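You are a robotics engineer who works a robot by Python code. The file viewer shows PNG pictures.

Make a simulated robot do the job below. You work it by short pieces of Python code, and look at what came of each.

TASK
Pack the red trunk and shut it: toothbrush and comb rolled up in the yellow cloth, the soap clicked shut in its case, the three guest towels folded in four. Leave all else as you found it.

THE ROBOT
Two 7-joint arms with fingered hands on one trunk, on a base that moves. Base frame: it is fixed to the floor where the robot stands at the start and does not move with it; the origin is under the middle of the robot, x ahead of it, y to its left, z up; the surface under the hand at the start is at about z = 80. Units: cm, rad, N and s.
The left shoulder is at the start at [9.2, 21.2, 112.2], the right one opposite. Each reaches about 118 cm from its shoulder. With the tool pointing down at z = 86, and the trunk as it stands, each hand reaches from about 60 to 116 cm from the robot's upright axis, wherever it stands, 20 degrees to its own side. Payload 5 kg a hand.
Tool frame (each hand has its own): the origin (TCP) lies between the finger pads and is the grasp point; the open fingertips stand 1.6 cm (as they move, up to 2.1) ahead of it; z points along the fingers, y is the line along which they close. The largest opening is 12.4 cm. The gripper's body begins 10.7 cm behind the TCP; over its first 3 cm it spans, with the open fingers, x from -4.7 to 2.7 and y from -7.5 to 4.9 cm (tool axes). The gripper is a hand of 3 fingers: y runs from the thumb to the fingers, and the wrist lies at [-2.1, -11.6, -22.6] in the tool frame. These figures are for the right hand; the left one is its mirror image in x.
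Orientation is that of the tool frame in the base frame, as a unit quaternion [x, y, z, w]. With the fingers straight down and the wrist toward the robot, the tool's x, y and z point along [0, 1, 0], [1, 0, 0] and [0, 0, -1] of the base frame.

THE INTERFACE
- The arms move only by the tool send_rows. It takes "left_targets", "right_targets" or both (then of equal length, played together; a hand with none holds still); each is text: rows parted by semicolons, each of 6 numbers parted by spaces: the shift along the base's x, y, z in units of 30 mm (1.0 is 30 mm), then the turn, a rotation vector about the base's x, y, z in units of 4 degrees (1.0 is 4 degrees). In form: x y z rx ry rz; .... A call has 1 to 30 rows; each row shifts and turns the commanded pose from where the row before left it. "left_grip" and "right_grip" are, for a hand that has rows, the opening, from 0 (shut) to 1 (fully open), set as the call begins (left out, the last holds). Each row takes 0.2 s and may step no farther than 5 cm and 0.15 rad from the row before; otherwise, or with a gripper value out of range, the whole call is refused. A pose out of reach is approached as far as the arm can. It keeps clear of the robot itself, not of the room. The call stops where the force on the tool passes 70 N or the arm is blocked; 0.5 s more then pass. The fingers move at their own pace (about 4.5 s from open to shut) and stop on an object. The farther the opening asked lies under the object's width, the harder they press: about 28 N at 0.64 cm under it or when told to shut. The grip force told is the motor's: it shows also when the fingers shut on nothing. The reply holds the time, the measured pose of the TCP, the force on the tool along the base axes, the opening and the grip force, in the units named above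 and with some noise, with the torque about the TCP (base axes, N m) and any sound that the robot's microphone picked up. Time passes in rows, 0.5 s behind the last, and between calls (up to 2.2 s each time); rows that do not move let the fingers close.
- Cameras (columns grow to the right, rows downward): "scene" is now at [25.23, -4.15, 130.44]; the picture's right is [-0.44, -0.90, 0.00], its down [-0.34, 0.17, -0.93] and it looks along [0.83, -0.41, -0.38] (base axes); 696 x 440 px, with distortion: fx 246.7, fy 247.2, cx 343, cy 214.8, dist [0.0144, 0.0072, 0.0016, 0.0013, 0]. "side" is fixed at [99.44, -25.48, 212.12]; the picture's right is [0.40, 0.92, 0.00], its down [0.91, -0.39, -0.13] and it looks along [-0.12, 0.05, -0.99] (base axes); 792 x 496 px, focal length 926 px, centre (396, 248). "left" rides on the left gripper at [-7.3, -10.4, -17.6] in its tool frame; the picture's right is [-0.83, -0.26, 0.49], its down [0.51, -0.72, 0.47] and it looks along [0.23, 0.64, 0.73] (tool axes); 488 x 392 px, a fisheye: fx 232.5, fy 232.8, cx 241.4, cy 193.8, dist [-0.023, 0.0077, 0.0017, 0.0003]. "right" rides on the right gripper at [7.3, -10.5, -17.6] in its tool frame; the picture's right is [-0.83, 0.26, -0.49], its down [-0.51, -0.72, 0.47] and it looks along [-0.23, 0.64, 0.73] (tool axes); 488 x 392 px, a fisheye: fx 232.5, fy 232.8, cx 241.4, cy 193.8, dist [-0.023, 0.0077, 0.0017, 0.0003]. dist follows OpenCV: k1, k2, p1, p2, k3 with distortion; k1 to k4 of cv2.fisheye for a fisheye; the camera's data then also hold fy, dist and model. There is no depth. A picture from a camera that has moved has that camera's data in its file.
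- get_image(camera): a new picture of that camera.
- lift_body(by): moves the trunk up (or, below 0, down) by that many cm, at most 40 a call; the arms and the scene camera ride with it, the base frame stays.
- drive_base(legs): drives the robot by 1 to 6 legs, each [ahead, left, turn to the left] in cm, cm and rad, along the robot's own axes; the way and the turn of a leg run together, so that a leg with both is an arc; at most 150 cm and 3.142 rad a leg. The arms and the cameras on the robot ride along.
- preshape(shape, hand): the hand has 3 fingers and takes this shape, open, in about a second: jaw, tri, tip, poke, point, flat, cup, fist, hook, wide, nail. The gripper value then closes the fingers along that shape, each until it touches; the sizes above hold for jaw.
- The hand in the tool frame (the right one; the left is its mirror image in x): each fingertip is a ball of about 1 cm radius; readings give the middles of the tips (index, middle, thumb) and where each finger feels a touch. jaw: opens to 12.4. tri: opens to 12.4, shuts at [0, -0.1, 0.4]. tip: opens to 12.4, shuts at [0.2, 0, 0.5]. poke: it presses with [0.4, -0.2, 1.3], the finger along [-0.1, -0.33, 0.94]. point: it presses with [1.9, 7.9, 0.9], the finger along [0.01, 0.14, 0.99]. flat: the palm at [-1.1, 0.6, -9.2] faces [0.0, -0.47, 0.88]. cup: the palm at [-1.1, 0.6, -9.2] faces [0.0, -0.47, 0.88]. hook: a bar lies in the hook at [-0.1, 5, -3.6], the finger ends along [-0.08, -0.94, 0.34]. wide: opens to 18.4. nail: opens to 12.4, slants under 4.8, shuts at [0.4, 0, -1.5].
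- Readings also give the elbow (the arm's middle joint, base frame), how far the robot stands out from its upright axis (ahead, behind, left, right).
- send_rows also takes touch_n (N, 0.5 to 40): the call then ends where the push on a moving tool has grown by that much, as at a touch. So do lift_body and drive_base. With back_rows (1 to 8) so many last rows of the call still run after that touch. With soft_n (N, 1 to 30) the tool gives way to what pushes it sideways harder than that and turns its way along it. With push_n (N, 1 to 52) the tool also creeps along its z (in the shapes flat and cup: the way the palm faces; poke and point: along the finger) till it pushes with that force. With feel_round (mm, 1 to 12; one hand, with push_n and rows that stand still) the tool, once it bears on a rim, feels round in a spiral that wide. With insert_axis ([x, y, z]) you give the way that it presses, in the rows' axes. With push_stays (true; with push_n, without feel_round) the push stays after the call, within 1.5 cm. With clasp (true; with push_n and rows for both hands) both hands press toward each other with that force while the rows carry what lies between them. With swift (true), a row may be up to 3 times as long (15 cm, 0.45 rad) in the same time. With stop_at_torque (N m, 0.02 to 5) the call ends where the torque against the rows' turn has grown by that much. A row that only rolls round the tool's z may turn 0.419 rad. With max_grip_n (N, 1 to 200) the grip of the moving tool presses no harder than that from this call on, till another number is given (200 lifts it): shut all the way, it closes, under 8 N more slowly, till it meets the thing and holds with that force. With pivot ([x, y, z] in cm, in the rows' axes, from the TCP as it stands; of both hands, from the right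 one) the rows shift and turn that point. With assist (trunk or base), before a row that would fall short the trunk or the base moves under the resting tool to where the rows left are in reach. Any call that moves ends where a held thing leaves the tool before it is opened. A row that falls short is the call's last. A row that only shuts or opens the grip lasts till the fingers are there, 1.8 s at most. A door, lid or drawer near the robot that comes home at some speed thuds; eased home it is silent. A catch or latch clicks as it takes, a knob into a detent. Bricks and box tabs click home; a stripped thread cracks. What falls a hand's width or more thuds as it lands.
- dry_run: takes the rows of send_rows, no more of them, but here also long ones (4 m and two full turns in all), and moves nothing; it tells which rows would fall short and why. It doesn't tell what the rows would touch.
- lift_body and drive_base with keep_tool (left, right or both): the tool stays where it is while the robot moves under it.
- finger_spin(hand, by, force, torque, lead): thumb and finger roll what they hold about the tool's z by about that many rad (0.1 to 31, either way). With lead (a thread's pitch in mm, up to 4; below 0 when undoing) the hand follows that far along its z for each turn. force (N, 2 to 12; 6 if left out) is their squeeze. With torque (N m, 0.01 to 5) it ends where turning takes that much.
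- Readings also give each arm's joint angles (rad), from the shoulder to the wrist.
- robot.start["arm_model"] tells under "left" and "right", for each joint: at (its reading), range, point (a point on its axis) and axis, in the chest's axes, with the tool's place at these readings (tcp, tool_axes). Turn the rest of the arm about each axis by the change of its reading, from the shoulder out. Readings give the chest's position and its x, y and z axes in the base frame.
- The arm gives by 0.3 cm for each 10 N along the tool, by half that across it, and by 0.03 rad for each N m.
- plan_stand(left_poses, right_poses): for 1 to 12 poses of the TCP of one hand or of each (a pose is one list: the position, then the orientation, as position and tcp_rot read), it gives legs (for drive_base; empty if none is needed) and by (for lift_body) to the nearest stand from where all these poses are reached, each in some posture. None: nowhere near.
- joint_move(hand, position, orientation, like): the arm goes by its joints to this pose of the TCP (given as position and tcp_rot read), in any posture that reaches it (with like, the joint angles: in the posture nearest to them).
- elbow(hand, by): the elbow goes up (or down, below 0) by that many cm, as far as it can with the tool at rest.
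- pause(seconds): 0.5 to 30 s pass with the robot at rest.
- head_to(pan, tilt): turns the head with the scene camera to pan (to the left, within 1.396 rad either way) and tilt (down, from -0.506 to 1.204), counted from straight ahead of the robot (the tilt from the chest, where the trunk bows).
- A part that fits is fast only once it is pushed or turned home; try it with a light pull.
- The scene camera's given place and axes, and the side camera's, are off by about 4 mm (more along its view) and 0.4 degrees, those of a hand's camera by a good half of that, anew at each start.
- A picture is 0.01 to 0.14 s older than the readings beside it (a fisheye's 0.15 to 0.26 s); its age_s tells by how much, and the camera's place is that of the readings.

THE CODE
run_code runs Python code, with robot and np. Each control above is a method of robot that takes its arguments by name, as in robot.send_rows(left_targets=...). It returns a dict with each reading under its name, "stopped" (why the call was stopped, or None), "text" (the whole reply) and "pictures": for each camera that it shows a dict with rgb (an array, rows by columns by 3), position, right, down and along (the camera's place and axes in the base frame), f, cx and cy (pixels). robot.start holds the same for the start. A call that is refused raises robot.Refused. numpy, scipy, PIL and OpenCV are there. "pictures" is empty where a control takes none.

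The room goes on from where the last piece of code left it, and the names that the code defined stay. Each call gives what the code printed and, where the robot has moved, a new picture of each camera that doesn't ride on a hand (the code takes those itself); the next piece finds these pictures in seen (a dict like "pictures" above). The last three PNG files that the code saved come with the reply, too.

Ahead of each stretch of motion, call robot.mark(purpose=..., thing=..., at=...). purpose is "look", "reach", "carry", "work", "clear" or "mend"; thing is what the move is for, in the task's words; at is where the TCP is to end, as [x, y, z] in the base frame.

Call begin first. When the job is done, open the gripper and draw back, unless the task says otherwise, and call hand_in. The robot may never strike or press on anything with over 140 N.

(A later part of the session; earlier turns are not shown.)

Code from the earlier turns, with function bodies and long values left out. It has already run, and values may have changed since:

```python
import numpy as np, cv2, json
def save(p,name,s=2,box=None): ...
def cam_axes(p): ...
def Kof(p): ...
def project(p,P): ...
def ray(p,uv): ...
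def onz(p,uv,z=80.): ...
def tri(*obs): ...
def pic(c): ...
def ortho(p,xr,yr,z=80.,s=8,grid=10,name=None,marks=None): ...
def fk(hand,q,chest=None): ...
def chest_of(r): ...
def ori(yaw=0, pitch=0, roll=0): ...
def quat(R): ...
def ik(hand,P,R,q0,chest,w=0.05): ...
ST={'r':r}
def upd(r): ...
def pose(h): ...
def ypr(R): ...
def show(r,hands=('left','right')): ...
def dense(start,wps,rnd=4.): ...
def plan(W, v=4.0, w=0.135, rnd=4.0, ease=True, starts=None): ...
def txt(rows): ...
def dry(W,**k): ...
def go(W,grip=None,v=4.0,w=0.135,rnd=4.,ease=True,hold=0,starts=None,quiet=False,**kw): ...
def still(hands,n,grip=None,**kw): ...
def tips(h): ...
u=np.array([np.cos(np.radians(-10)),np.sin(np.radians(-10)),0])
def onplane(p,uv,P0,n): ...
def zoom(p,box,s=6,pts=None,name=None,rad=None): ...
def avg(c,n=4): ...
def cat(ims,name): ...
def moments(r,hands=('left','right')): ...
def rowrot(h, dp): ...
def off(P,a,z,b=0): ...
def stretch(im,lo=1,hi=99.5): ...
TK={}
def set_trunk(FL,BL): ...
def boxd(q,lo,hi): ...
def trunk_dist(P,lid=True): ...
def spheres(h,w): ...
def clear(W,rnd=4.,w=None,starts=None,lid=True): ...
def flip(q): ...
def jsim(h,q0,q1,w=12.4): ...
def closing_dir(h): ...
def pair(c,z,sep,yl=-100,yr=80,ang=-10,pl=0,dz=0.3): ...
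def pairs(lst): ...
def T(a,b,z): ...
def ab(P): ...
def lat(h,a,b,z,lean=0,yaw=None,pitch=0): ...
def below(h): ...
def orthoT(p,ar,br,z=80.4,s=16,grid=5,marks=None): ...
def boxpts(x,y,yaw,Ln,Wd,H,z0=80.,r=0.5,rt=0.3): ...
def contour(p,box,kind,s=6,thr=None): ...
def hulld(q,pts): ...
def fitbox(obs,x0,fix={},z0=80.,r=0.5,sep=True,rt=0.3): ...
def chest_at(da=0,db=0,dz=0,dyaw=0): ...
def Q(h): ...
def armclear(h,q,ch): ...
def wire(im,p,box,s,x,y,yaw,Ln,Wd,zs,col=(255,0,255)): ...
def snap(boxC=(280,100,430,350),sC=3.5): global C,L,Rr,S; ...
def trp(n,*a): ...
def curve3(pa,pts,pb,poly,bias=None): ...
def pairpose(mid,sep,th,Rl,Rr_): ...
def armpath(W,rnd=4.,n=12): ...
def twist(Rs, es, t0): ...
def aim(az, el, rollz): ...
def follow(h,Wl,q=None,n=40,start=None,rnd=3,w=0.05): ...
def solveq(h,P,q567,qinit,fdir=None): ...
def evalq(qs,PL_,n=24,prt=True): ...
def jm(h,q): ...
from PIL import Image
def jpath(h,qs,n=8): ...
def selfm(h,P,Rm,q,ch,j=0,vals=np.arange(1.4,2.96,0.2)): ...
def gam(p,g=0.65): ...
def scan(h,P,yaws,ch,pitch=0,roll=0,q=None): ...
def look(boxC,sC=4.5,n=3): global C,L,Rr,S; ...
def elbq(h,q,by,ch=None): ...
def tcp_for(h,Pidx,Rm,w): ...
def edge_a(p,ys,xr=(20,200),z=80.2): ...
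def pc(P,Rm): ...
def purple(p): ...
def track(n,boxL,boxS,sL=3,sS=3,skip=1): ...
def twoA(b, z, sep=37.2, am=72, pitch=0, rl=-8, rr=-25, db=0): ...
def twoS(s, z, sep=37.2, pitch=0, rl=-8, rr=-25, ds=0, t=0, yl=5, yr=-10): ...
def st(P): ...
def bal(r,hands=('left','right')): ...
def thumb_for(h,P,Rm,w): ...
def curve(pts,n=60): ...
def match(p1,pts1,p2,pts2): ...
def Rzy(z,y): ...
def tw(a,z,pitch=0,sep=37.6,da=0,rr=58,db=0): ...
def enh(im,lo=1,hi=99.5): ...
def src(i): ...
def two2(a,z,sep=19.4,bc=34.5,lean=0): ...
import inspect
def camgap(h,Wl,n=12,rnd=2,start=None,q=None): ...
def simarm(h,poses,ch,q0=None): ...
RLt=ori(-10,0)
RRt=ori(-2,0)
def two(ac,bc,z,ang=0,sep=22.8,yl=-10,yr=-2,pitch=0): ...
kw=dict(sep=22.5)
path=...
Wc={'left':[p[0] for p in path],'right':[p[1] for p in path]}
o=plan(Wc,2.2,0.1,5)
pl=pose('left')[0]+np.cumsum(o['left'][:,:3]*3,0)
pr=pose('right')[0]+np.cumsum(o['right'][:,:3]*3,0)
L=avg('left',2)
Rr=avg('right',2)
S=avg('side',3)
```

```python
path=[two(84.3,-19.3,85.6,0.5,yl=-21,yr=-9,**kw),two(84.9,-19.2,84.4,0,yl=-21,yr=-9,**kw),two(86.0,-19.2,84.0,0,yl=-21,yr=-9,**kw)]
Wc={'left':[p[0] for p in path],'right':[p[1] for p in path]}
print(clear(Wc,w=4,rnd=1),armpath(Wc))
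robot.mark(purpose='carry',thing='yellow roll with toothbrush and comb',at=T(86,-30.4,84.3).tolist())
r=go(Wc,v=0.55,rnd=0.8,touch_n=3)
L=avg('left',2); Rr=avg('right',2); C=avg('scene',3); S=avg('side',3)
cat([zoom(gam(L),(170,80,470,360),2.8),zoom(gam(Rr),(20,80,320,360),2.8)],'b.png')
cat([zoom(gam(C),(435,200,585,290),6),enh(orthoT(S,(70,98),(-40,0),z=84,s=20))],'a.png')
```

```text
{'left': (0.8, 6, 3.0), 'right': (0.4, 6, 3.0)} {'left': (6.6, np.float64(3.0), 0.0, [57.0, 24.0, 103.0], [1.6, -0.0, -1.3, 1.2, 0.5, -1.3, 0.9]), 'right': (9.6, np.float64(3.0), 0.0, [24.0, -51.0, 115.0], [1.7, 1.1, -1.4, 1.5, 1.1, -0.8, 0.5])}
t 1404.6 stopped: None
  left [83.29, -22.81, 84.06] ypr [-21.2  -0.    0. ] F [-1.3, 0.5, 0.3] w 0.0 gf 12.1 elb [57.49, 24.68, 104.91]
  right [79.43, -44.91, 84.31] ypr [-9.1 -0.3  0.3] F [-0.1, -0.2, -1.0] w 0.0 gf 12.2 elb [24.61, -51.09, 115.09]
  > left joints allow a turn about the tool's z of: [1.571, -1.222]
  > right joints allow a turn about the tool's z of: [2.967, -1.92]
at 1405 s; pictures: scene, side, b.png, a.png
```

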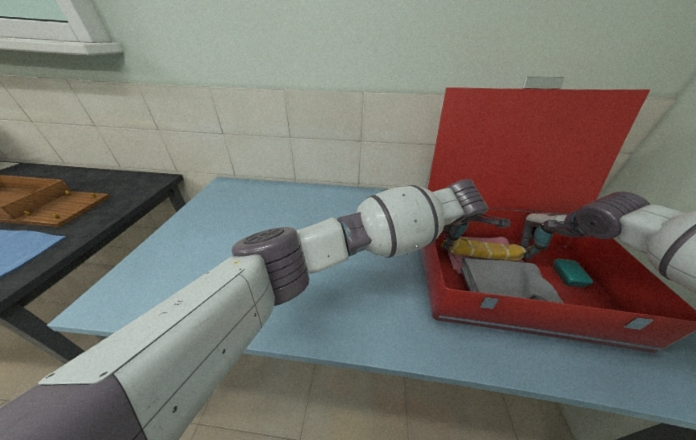

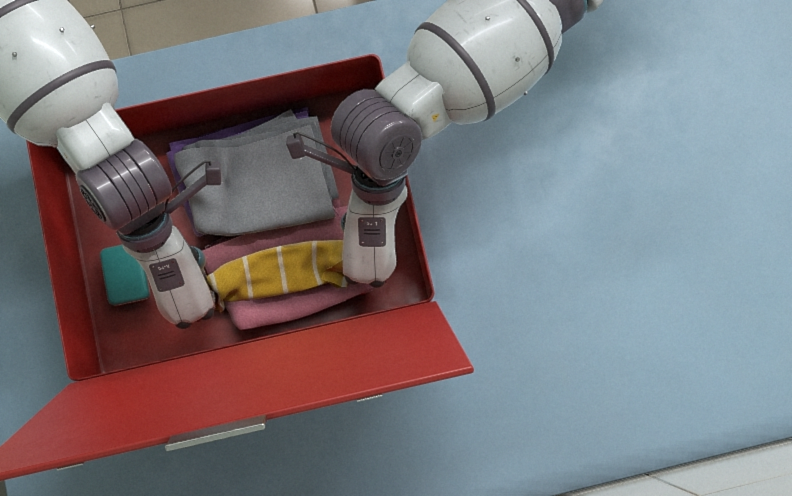

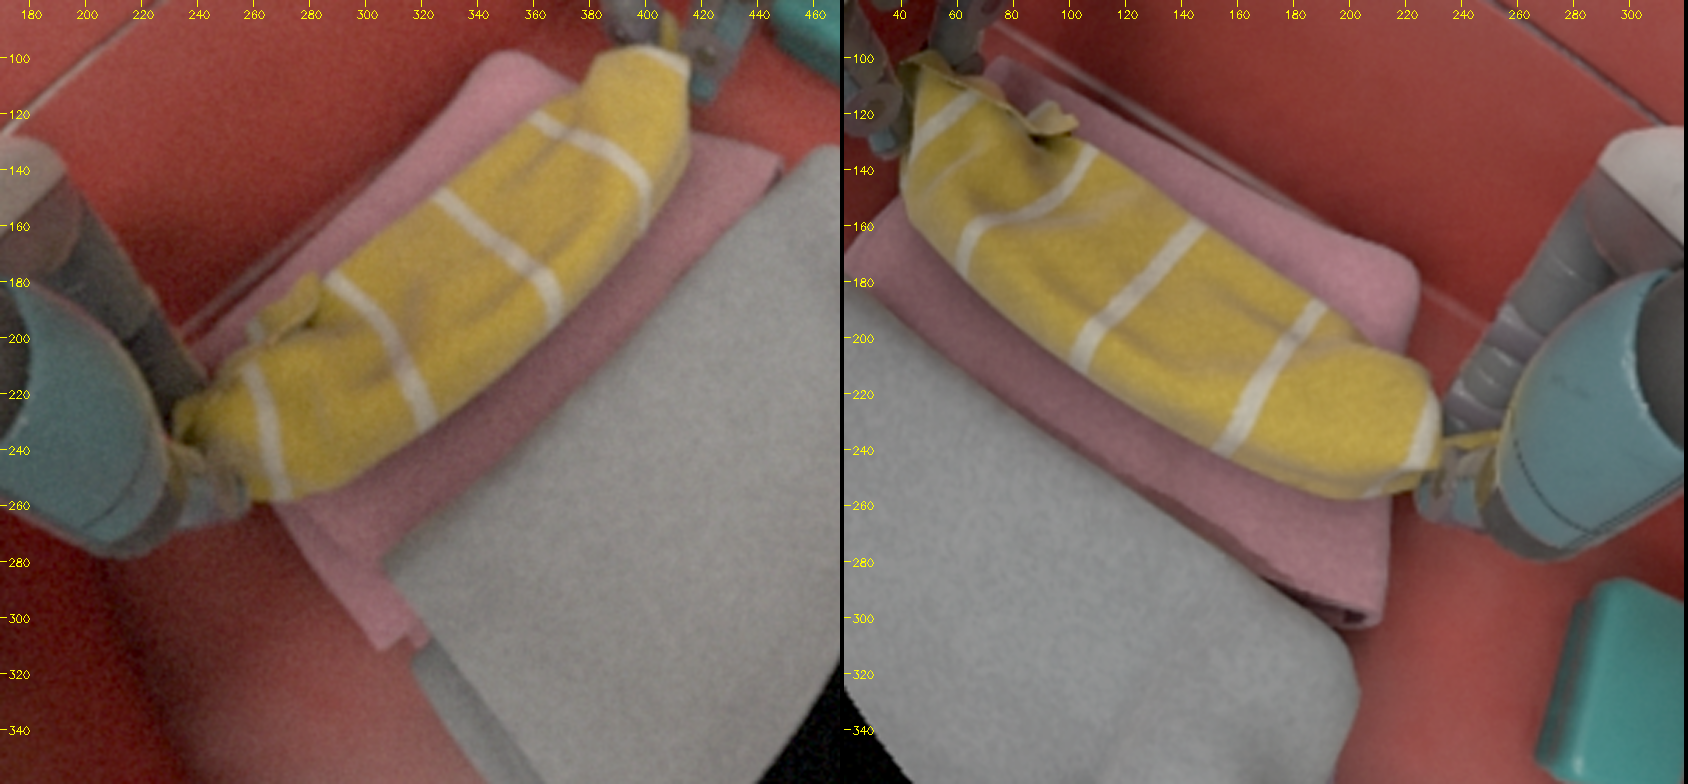

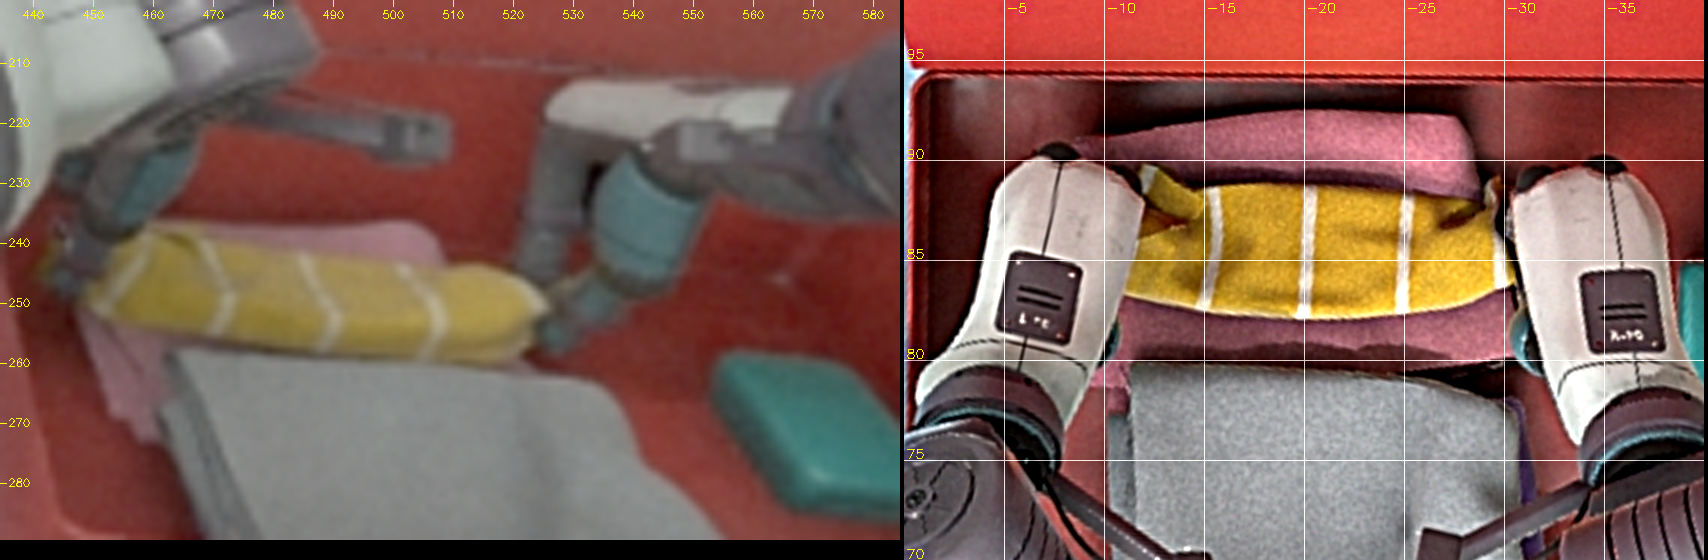

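```python
print(spheres('right',3).round(1))
pL,RL=pose('left'); pR,RR=pose('right')
W1={'left':[(pL+T(-0.3,0.2,0),RL)],'right':[(pR+T(-0.3,-0.2,0),RR)]}
W2={'left':[(pL+T(-0.8,1.2,4),RL),(T(82,-6,98),ori(-21,4)),(T(76,6,104),ori(-22,10))],'right':[(pR+T(-0.8,-1.6,4),RR),(T(82,-34,98),ori(-9,4)),(T(78,-36,106),ori(-9,10))]}
print(clear(W2,w=3.2,rnd=3),armpath(W2))
robot.mark(purpose='clear',thing='yellow roll',at=T(78,-36,106).tolist())
r=go(W1,grip={'left':3.2,'right':3.2},v=0.1,ease=False,hold=3,max_grip_n=12)
r=go({h:W2[h][:1] for h in W2},v=0.9,quiet=True)
L=avg('left',2); Rr=avg('right',2); S=avg('side',3)
cat([zoom(gam(L),(170,80,470,360),2.8),zoom(gam(Rr),(20,80,320,360),2.8)],'b.png')
```

```text
[[  0.8   2.5   0.5   1. ]
 [ -1.6   2.5   0.5   1. ]
 [  0.   -2.5   0.4   1.1]
 [  0.9   4.4  -2.    1.3]
 [ -1.7   4.4  -2.    1.3]
 [  1.    5.2  -4.3   1.4]
 [ -2.    5.2  -4.3   1.4]
 [  1.    3.6 -10.5   1.6]
 [ -2.4   3.6 -10.5   1.6]
 [  0.   -4.5  -2.    1.4]
 [  0.   -5.3  -7.5   2.7]
 [ -1.   -1.  -12.    3.9]
 [ -1.5  -5.  -16.    4. ]
 [ -2.1 -11.6 -22.6   5.8]
 [  7.3 -10.5 -17.6   2.3]]
{'left': (1.2, 6, 0.0), 'right': (0.8, 6, 0.0)} {'left': (6.8, np.float64(0.0), 0.0, [60.0, 42.0, 110.0], [1.8, 0.3, -1.2, 1.9, 0.6, -1.6, 1.1]), 'right': (9.7, np.float64(0.0), 0.0, [11.0, -54.0, 122.0], [1.9, 1.4, -1.3, 1.8, 1.2, -0.9, 0.5])}
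t 1407.7 stopped: None
  left [83.05, -22.49, 84.07] ypr [-21.2   0.   -0.2] F [-1.1, 0.6, 0.1] w 3.36 gf 0.0 elb [57.5, 25.19, 104.69]
  right [79.11, -45.1, 84.29] ypr [-9.1 -0.3  0.3] F [0.0, -0.2, -0.9] w 3.33 gf 0.0 elb [24.32, -51.22, 115.2]
  > left_mean force: [-1.1, 0.5, 0.02]
  > right_mean force: [0.06, -0.37, -0.9]
  > left joints allow a turn about the tool's z of: [1.571, -1.222]
  > right joints allow a turn about the tool's z of: [3.142, -2.094]
at 1409 s; pictures: scene, side, b.png
```

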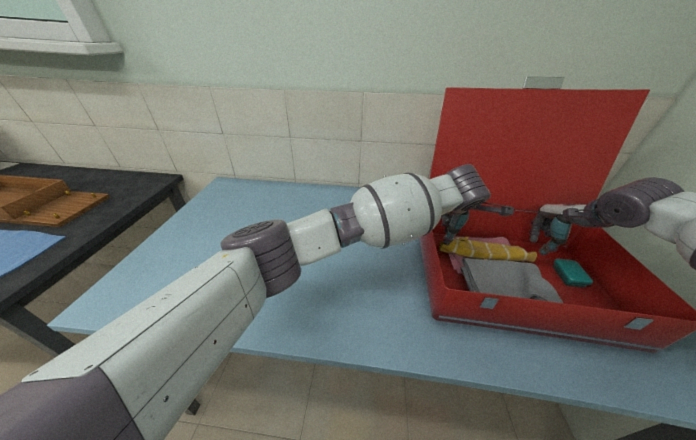

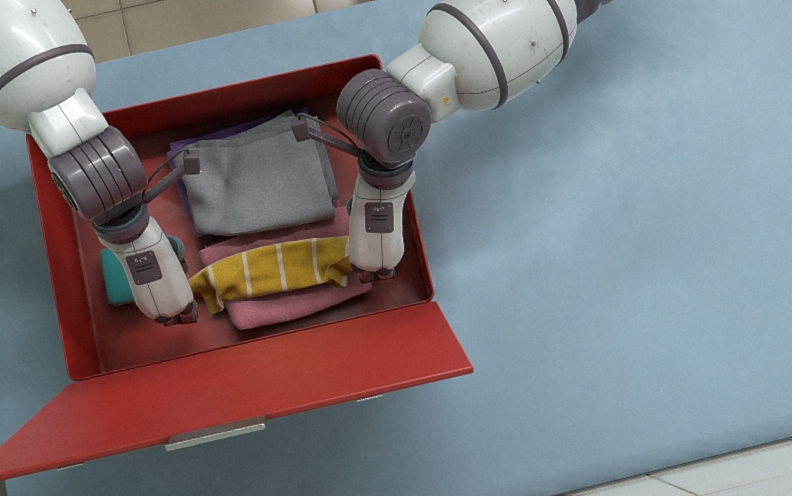

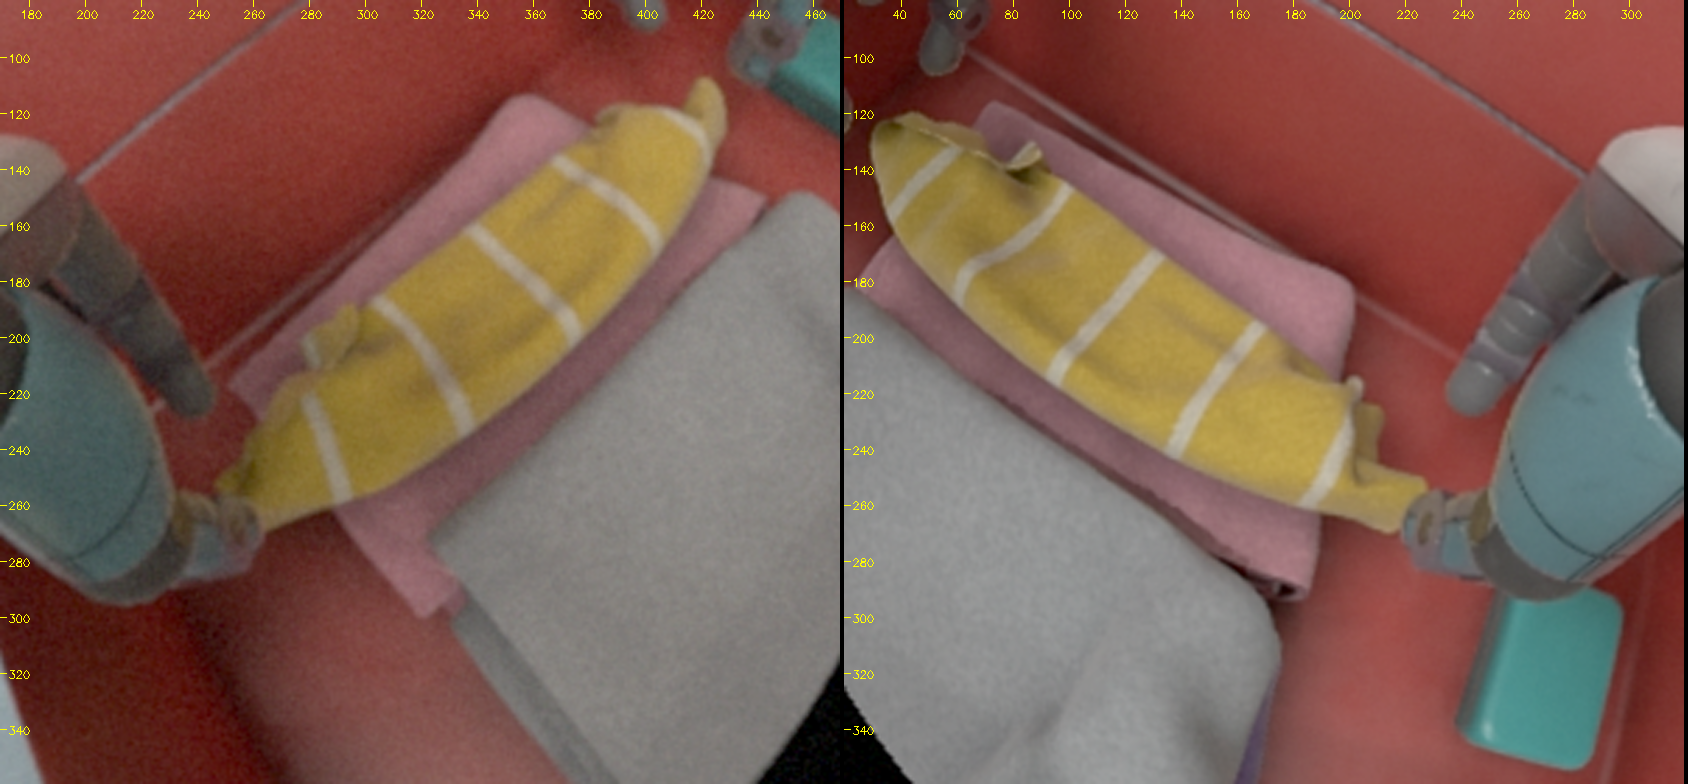

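```python
W2={'left':[(T(82,-5.5,99),ori(-21,4)),(T(74,12,103),ori(-20,12)),(T(68,30,102),ori(-18,18))],'right':[(T(82.5,-34,98),ori(-9,5)),(T(80,-37,105),ori(-9,12)),(T(79,-38,112),ori(-9,18))]}
print(clear(W2,w=3.3,rnd=3),armpath(W2))
robot.mark(purpose='clear',thing='yellow roll',at=T(79,-38,112).tolist())
r=go(W2,v=3.2,w=0.1,rnd=4,hold=1)
Rr=avg('right',3); C=avg('scene',4); S=avg('side',5)
cat([enh(orthoT(S,(58,98),(-50,3),z=83,s=26))],'a.png')
cat([cv2.resize(gam(Rr)['rgb'],None,fx=2,fy=2,interpolation=cv2.INTER_CUBIC),zoom(gam(C),(415,200,625,340),4)],'b.png')
```

```text
{'left': (2.0, 6, 0.0), 'right': (1.5, 6, 0.0)} {'left': (10.5, np.float64(0.0), 0.0, [47.0, 67.0, 109.0], [1.6, 0.9, -1.1, 2.3, 0.5, -1.4, 1.1]), 'right': (12.8, np.float64(0.0), 0.0, [10.0, -54.0, 123.0], [1.9, 1.5, -1.2, 1.8, 1.2, -0.8, 0.4])}
t 1413.6 stopped: None
  left [72.15, 17.72, 101.98] ypr [-17.9  17.8   0.1] F [-0.9, 0.5, -0.1] w 3.36 gf 0.0 elb [47.42, 67.5, 109.6]
  right [71.19, -51.12, 111.98] ypr [-8.7 18.  -0.3] F [0.0, 0.9, -1.0] w 3.33 gf 0.0 elb [9.59, -54.52, 122.51]
  > left joints allow a turn about the tool's z of: [4.189, -1.571]
  > right joints allow a turn about the tool's z of: [2.618, -3.142]
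at 1414 s; pictures: scene, side, a.png, b.png
```

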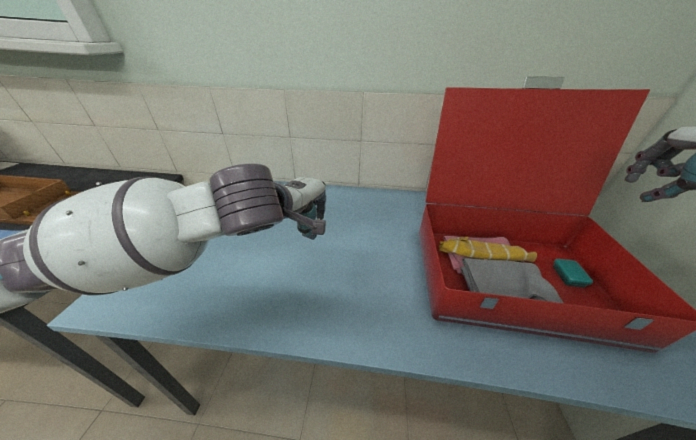

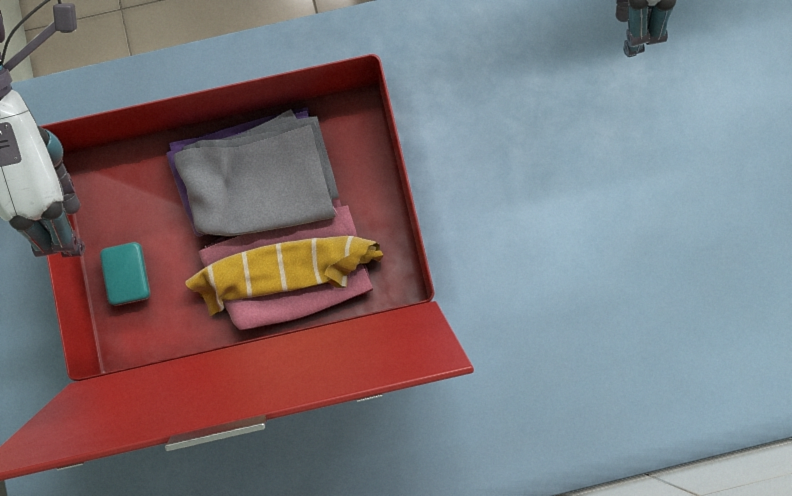

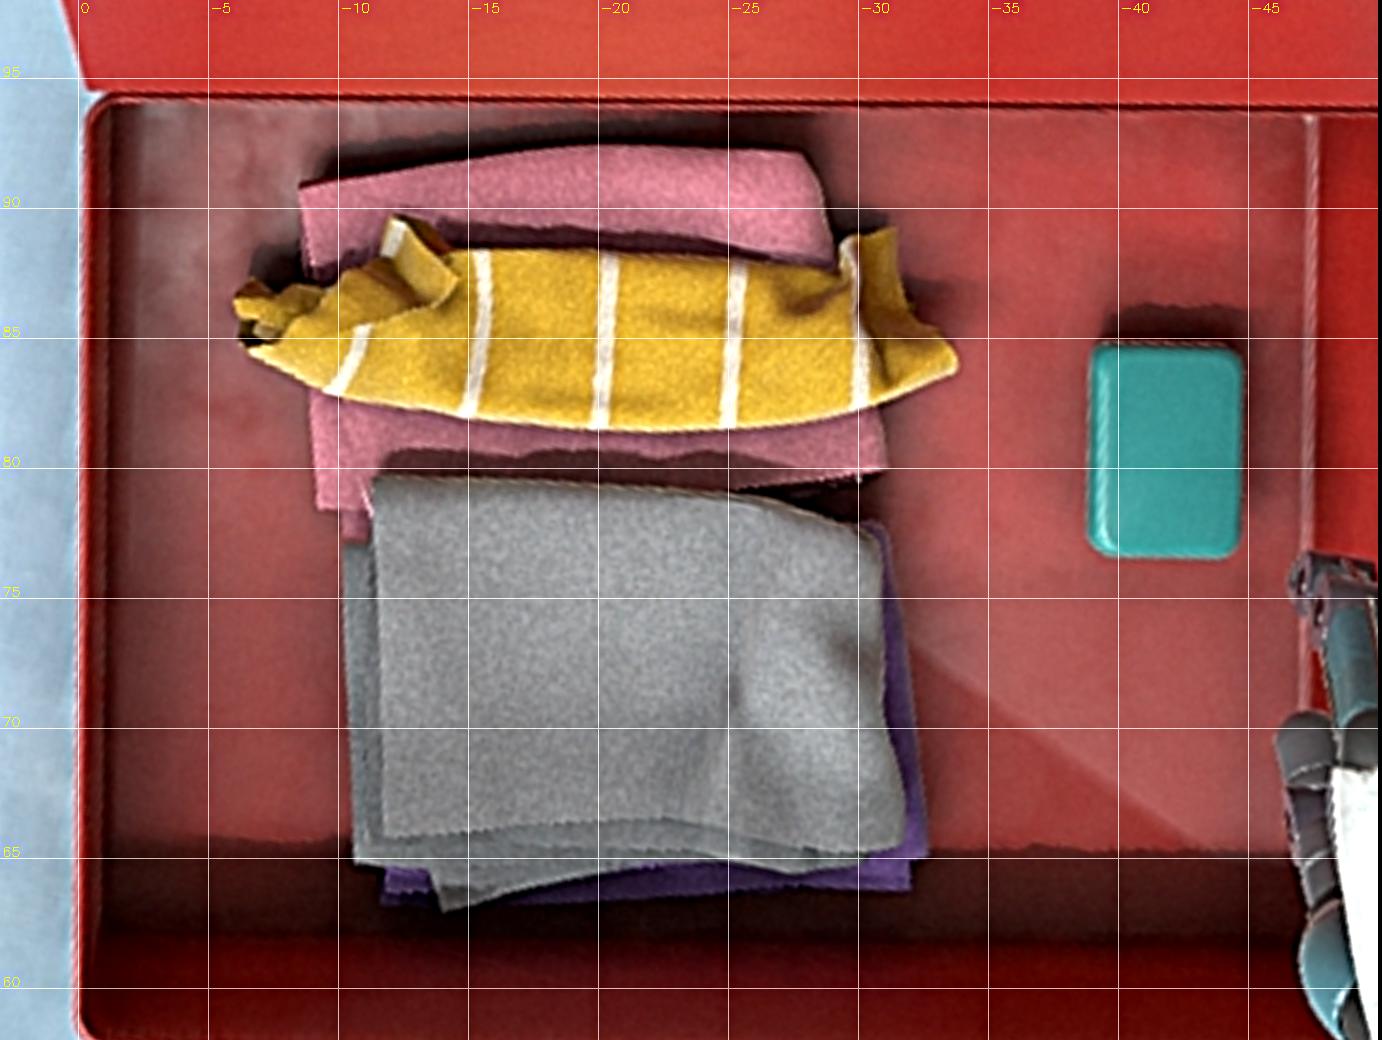

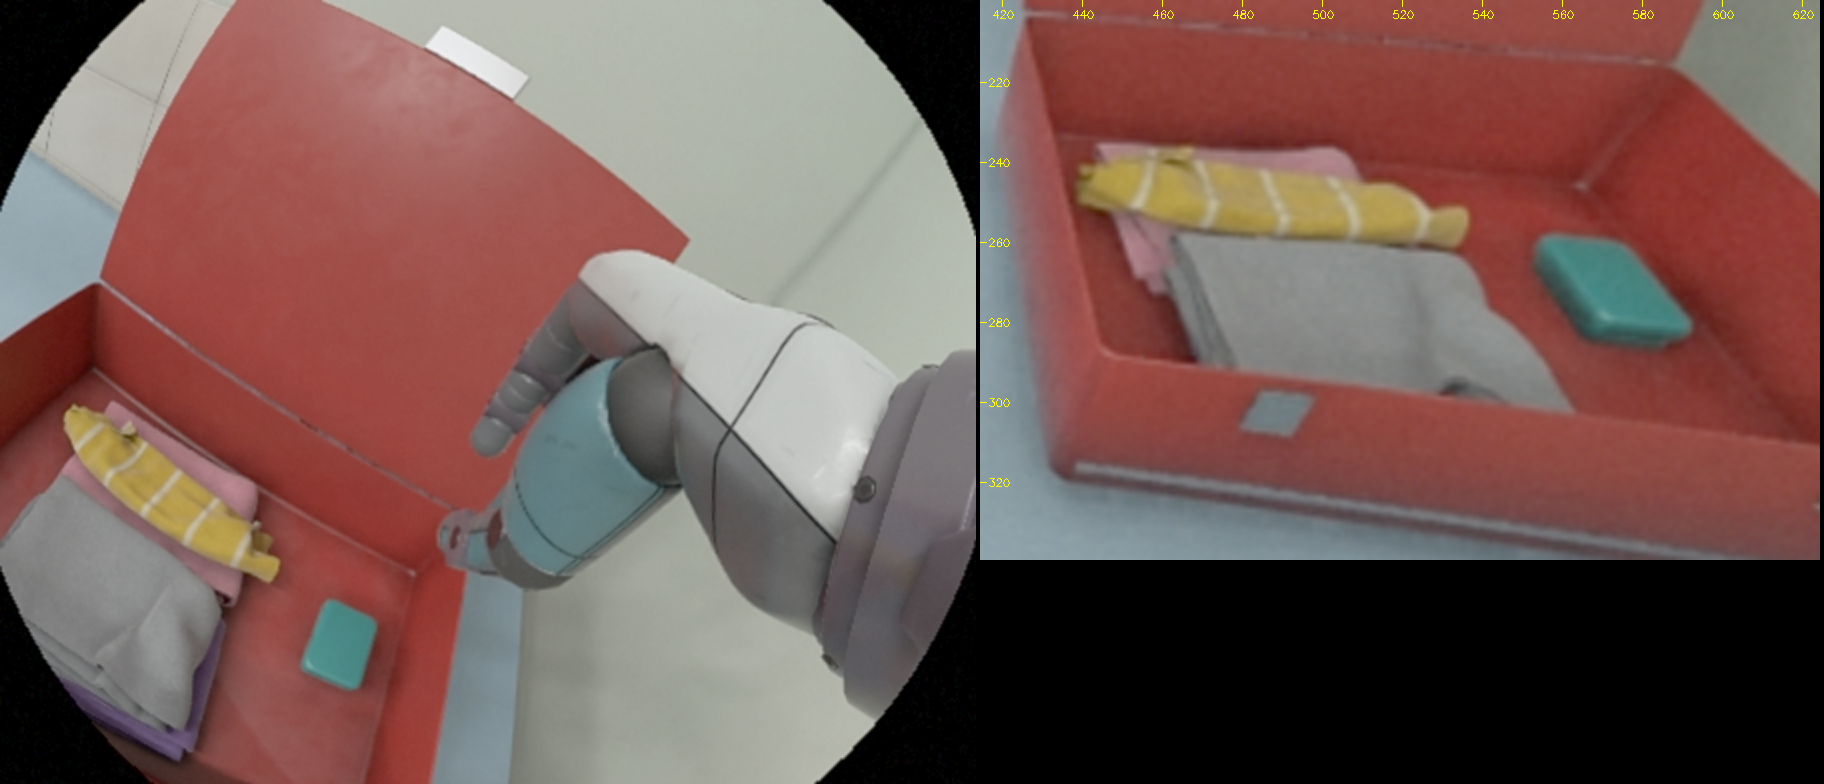

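```python
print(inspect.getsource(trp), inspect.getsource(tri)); print(TK)
S=avg('side',6); C=avg('scene',6); Rr=avg('right',4)
cat([zoom(S,(150,400,280,465),10)],'a.png')
cat([zoom(C,(510,65,580,100),12),zoom(Rr,(200,5,275,60),11)],'b.png')
cat([zoom(S,(0,280,490,496),3.4)],'c.png')
```

```text
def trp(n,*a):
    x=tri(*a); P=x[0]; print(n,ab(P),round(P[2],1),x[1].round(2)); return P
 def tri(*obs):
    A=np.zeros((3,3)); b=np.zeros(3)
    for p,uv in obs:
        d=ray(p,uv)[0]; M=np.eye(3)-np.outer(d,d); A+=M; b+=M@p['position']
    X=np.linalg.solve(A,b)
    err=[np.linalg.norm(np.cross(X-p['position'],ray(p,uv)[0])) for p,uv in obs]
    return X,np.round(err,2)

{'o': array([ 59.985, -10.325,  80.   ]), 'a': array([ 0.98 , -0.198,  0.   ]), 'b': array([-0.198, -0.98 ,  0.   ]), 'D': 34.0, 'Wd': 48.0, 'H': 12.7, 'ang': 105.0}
at 1414 s; pictures: a.png, b.png, c.png
```

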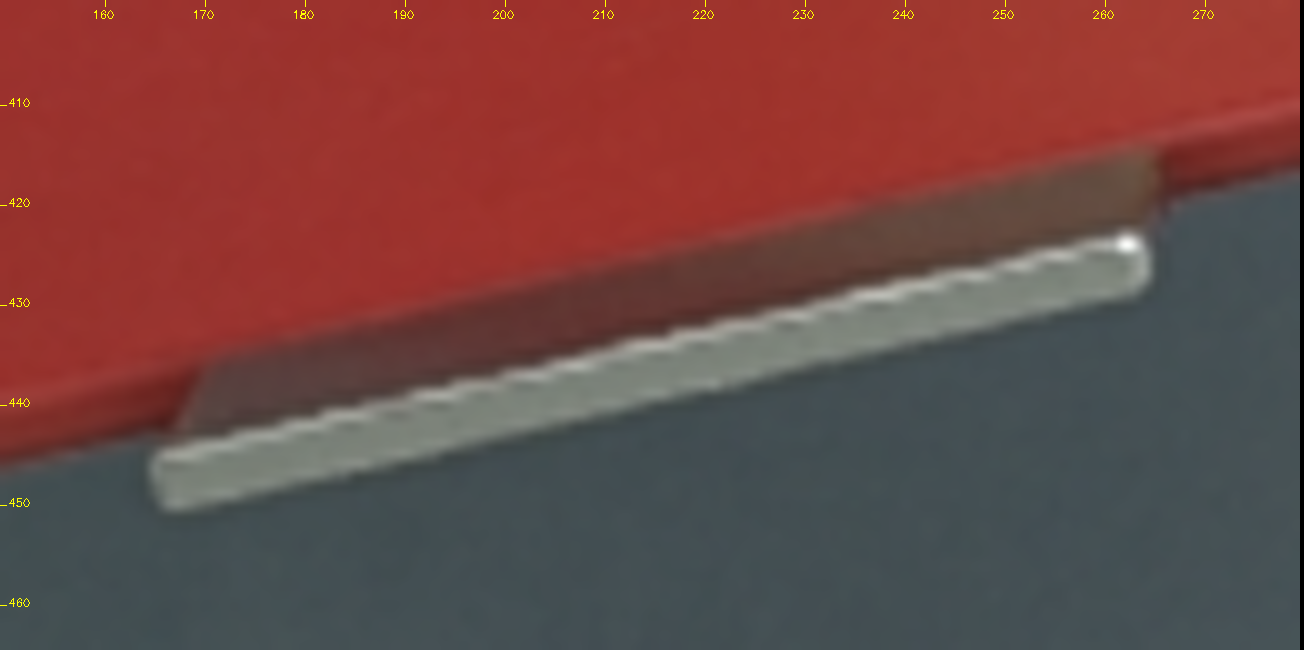

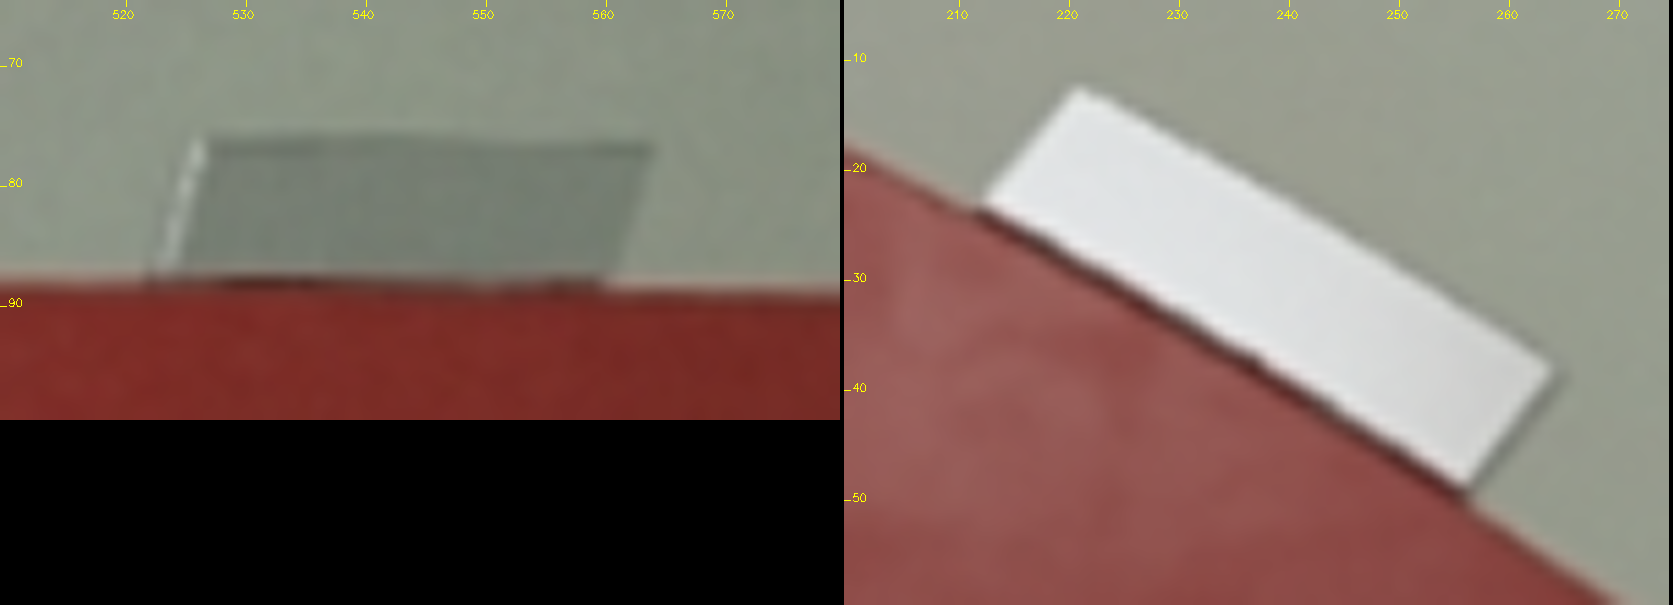

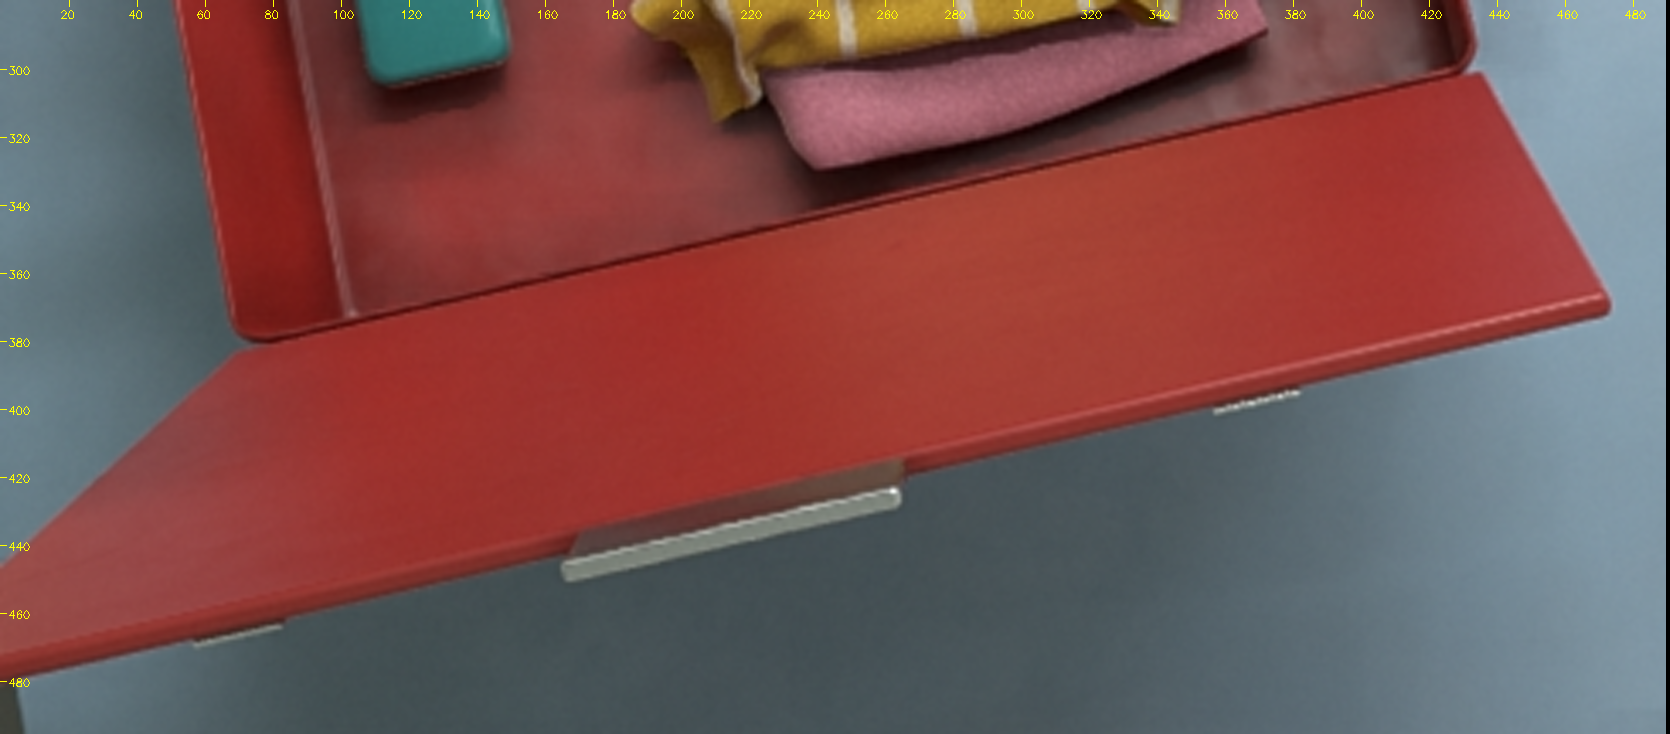

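```python
tTL=trp('tab top left',(S,(264,422.5)),(C,(526.8,76.3)),(Rr,(220.8,12.4)))
tTR=trp('tab top right',(S,(165,445)),(C,(564,77)),(Rr,(264.3,38)))
tBL=trp('tab base left',(S,(265.3,414)),(C,(524.3,87.8)),(Rr,(211.8,23)))
tBR=trp('tab base right',(S,(170.3,435.7)),(C,(560.3,88.3)),(Rr,(256,49.3)))
for n,o in (('SC',((S,(264,422.5)),(C,(526.8,76.3)))),('SR',((S,(264,422.5)),(Rr,(220.8,12.4)))),('CR',((C,(526.8,76.3)),(Rr,(220.8,12.4))))): trp(n,*o)
cat([zoom(gam(C),(415,190,445,220),14),zoom(gam(C),(575,200,605,230),14),zoom(gam(Rr),(35,125,65,155),14),zoom(gam(Rr),(210,240,240,270),14)],'a.png')
cat([zoom(gam(C),(430,75,460,105),14),zoom(gam(C),(635,75,665,105),14),zoom(gam(Rr),(330,105,360,135),14),zoom(S,(455,355,485,385),14)],'b.png')
```

```text
tab top left [104.  -19.7] 128.7 [0.67 0.27 0.78]
tab top right [104.  -28.5] 128.6 [0.8  0.35 0.88]
tab base left [103.2 -19.8] 126.2 [0.72 0.37 0.88]
tab base right [103.3 -28.5] 126.2 [0.75 0.35 0.85]
SC [104.4 -20.3] 128.4 [0.11 0.11]
SR [104.1 -19.6] 128.9 [0.7 0.7]
CR [102.6 -19.3] 128.7 [0. 0.]
at 1414 s; pictures: a.png, b.png
```

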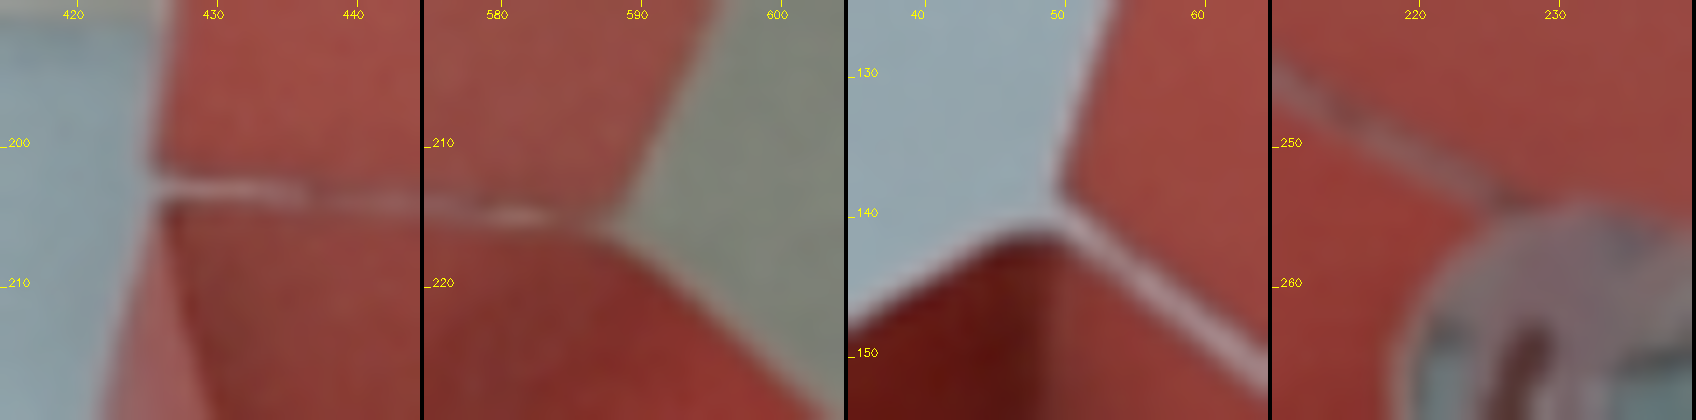

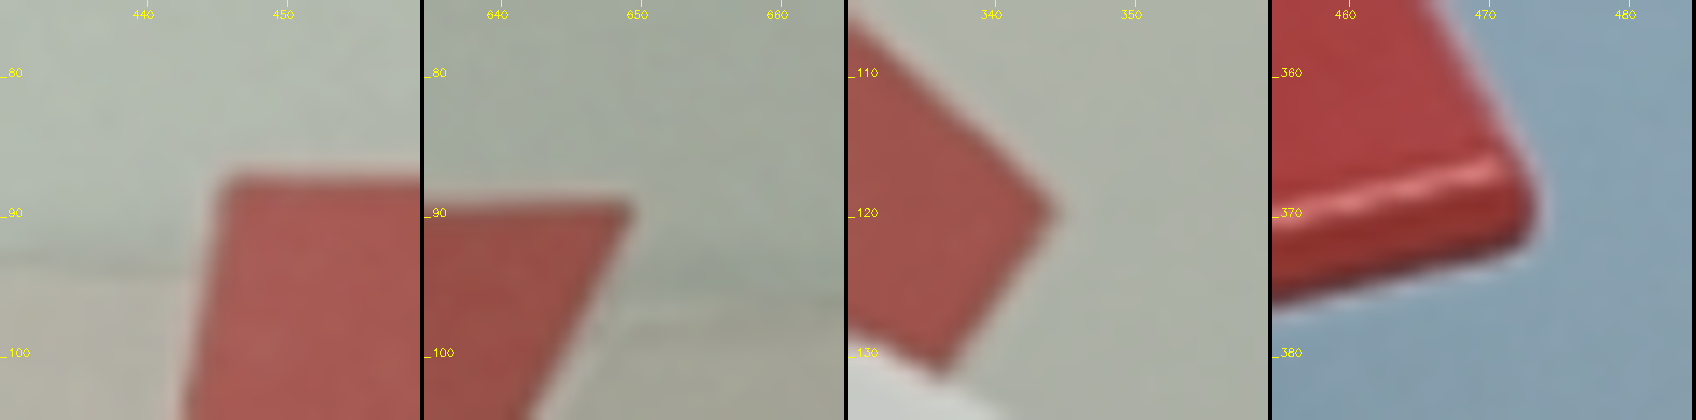

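```python
hL=trp('lid bottom left',(S,(434.8,301)),(C,(425.3,202.2)),(Rr,(49.5,138.3)))
trp(' SC',(S,(434.8,301)),(C,(425.3,202.2))); trp(' CR',(C,(425.3,202.2)),(Rr,(49.5,138.3)))
hR=trp('lid bottom right SC',(S,(68.5,382.8)),(C,(588.3,214.7)))
cL=trp('lid top left SC',(S,(471.8,366.5)),(C,(445.6,87.2)))
cR=trp('lid top right CR',(C,(649.7,89)),(Rr,(344.8,119.6)))
for nm,uv in (('front left rim',(377,56)),('front right rim',(28,131))):
    print(nm,ab(np.ravel(onz(S,uv,92.7))))
print(np.degrees(np.arctan2(cL[2]-hL[2],(cL-hL)@u)), np.linalg.norm(cL-hL))
print(robot.start['arm_model']['right'].keys() if isinstance(robot.start['arm_model']['right'],dict) else robot.start['arm_model']['right'])
print([j['range'] for j in robot.start['arm_model']['right']['joints']] if 'joints' in robot.start['arm_model']['right'] else '')
print(ST['r']['text'])
```

```text
lid bottom left [94.8 -0.3] 93.5 [0.84 0.28 0.76]
 SC [95.2 -0.7] 92.8 [0.31 0.31]
 CR [94.1  0. ] 93.8 [0.22 0.22]
lid bottom right SC [ 94.7 -48.5] 93.0 [0.38 0.38]
lid top left SC [103.9  -0.7] 125.7 [0.29 0.29]
lid top right CR [100.9 -46.1] 126.0 [0. 0.]
front left rim [61.5 -0.7]
front right rim [ 60.8 -48. ]
74.14902882819906 33.520964768616125
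dict_keys(['at', 'range', 'point', 'axis', 'slides', 'tcp', 'tool_axes'])

time: 1413.6
left_position: [72.15, 17.72, 101.98]
left_tcp_rot: [0.799, 0.582, 0.092, 0.125]
left_wrist_force: [-0.9, 0.5, -0.1]
left_moment: [-0.06, -0.12, 0.0]
left_gripper_width: 3.36
left_gripper_force: 0.0
left_shape: tip
left_fingertips: [[-0.22, 2.66, 0.48], [1.33, -0.46, -5.64], [0.03, -2.74, 0.39]]
left_joint angles: [1.58, 0.927, -1.1, 2.337, 0.552, -1.386, 1.117]
left_elbow: [47.42, 67.5, 109.6]
right_position: [71.19, -51.12, 111.98]
right_tcp_rot: [0.75, 0.643, 0.1, 0.12]
right_wrist_force: [0.0, 0.9, -1.0]
right_moment: [-0.15, -0.13, -0.13]
right_gripper_width: 3.33
right_gripper_force: 0.0
right_shape: tip
right_fingertips: [[0.06, 2.59, 0.54], [-1.32, -0.52, -5.67], [0.06, -2.71, 0.28]]
right_joint angles: [1.869, 1.482, -1.211, 1.798, 1.222, -0.84, 0.445]
right_elbow: [9.59, -54.52, 122.51]
left joints allow a turn about the tool's z of: [4.189, -1.571]
right joints allow a turn about the tool's z of: [2.618, -3.142]
trunk travel left (down, up): [-42.1, 14.2]
robot x, y, heading: [3.62, 15.54, -0.139]
stands out: [80.0, 26.0, 66.0, 76.0]
chest position: [9.6, 14.65, 123.65]
chest axes: [[0.8735, -0.1204, -0.4718], [0.1366, 0.9906, 0.0001], [0.4674, -0.0645, 0.8817]]
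head pan, tilt: [0.098, 0.649]
at 1414 s; pictures: none, as the robot has not moved
```

```python
HG=dict(a=94.3,z=93.3,b=-23.8)
YT=np.degrees(np.arctan2(TK['a'][1],TK['a'][0])); print(YT)
def lidp(th,r,rel,off=0.3,yaw=None):
    # th: lid angle (deg); r radius; rel: tool pitch relative to the lid-aligned one; off: toward the outer face
    t=np.radians(th); e=np.array([-np.cos(t),np.sin(t)]); n=np.array([np.sin(t),np.cos(t)]); k=r*e+off*n
    return (T(HG['a']+k[0],HG['b'],HG['z']+k[1]), ori(YT if yaw is None else yaw,90-th+rel))
def rel(th): return np.interp(th,[0,45,105],[-14,0,20])
Wapp=[(T(84,-32,128),ori(-10,16)),(T(97,-25,136.5),ori(-11,10)),lidp(105,40.5,20)]
arc=[lidp(th,np.interp(th,[0,10,30,105],[36.1,36.1,35.2,35.2]),rel(th)) for th in range(105,-1,-15)]
print(clear({'right':Wapp},w=4,rnd=5),armpath({'right':Wapp}))
F=follow('right',Wapp+arc,n=23,rnd=1); print(F.round(2)); print(camgap('right',Wapp+arc,n=23,rnd=1))
print(np.round(robot.start['arm_model']['right']['range'],2).tolist())
o=plan({'right':Wapp+arc},v=6,w=0.15,rnd=2); print(len(o['right'])); print(robot.dry_run(right_targets=txt(o['right']))['text'])
```

```text
-11.4214401259608
{'right': (3.4, 2, 3.0)} {'right': (21.9, np.float64(3.0), 0.0, [46.0, -33.0, 135.0], [2.3, 0.5, -1.2, 0.6, 1.2, -1.3, 0.1])}
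[[  0.     1.87   1.48  -1.21   1.8    1.22  -0.84   0.44   0.     9.63 -54.53 122.48]
 [  0.5    1.99   1.36  -1.16   1.73   1.24  -1.04   0.44   0.    15.19 -54.07 123.21]
 [  1.     2.12   1.22  -1.13   1.63   1.24  -1.22   0.43   0.    21.56 -52.65 125.33]
 [  1.5    2.21   1.01  -1.15   1.39   1.21  -1.32   0.38   0.    30.43 -48.83 128.42]
 [  2.     2.31   0.79  -1.18   1.08   1.2   -1.36   0.29   0.    38.42 -42.67 132.73]
 [  2.5    2.31   0.68  -1.19   0.88   1.2   -1.34   0.21   0.    42.12 -38.99 133.57]
 [  3.     2.32   0.55  -1.2    0.62   1.2   -1.31   0.1    0.    46.   -33.9  134.77]
 [  3.5    2.28   0.6   -1.2    0.72   1.2   -1.3    0.15   0.    45.05 -35.92 132.79]
 [  4.     2.24   0.65  -1.21   0.83   1.2   -1.29   0.2    0.    43.79 -37.96 130.94]
 [  4.5    2.19   0.81  -1.19   1.15   1.16  -1.27   0.36   0.    38.47 -43.53 128.55]
 [  5.     2.16   0.95  -1.17   1.39   1.12  -1.24   0.48   0.    33.47 -47.28 127.02]
 [  5.5    2.12   1.07  -1.16   1.61   1.07  -1.19   0.59   0.    28.27 -50.17 125.51]
 [  6.     2.07   1.19  -1.15   1.8    1.01  -1.13   0.7    0.    22.98 -52.26 124.42]
 [  6.5    2.02   1.31  -1.15   1.97   0.91  -1.05   0.82   0.    17.43 -53.69 123.54]
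 [  7.     1.97   1.44  -1.16   2.13   0.79  -0.96   0.96   0.    11.77 -54.43 123.21]
 [  7.5    1.91   1.55  -1.21   2.26   0.59  -0.87   1.14   0.     6.4  -54.5  123.3 ]
 [  8.     1.87   1.65  -1.3    2.37   0.31  -0.8    1.37   0.     1.56 -54.03 123.75]
 [  8.5    1.85   1.73  -1.45   2.44  -0.05  -0.78   1.63   0.    -1.76 -53.43 123.96]
 [  9.     1.82   1.77  -1.61   2.48  -0.44  -0.83   1.89   0.    -3.84 -52.92 123.98]
 [  9.5    1.77   1.77  -1.76   2.48  -0.79  -0.94   2.1    0.    -3.77 -52.95 123.76]
 [ 10.     1.69   1.72  -1.89   2.44  -1.08  -1.11   2.25   0.    -2.05 -53.38 123.07]
 [ 10.5    1.61   1.62  -1.98   2.35  -1.27  -1.3    2.34   0.     1.98 -54.08 121.08]
 [ 11.     1.53   1.51  -2.04   2.23  -1.39  -1.5    2.39   0.     6.47 -54.29 118.16]]
[10.7 10.7 10.7 10.7 10.7 10.7 10.7 10.7 10.7 10.7 10.7 10.7 10.7 10.7 10.7 10.7 10.7 10.7 10.7 10.7 10.7 10.7 10.7]
[[-1.15, 2.97], [-0.4, 2.57], [-2.57, 2.57], [0.03, 2.51], [-2.86, 2.86], [-2.01, 2.01], [-3.0, 3.0]]
21
every row is in reach
right fingertips at the last pose, as now bent (base frame): [[54.3, -33.7, 96.1], [47.4, -33.7, 94.5], [52.8, -33.5, 91.0]]
at 1414 s; pictures: scene, side
```

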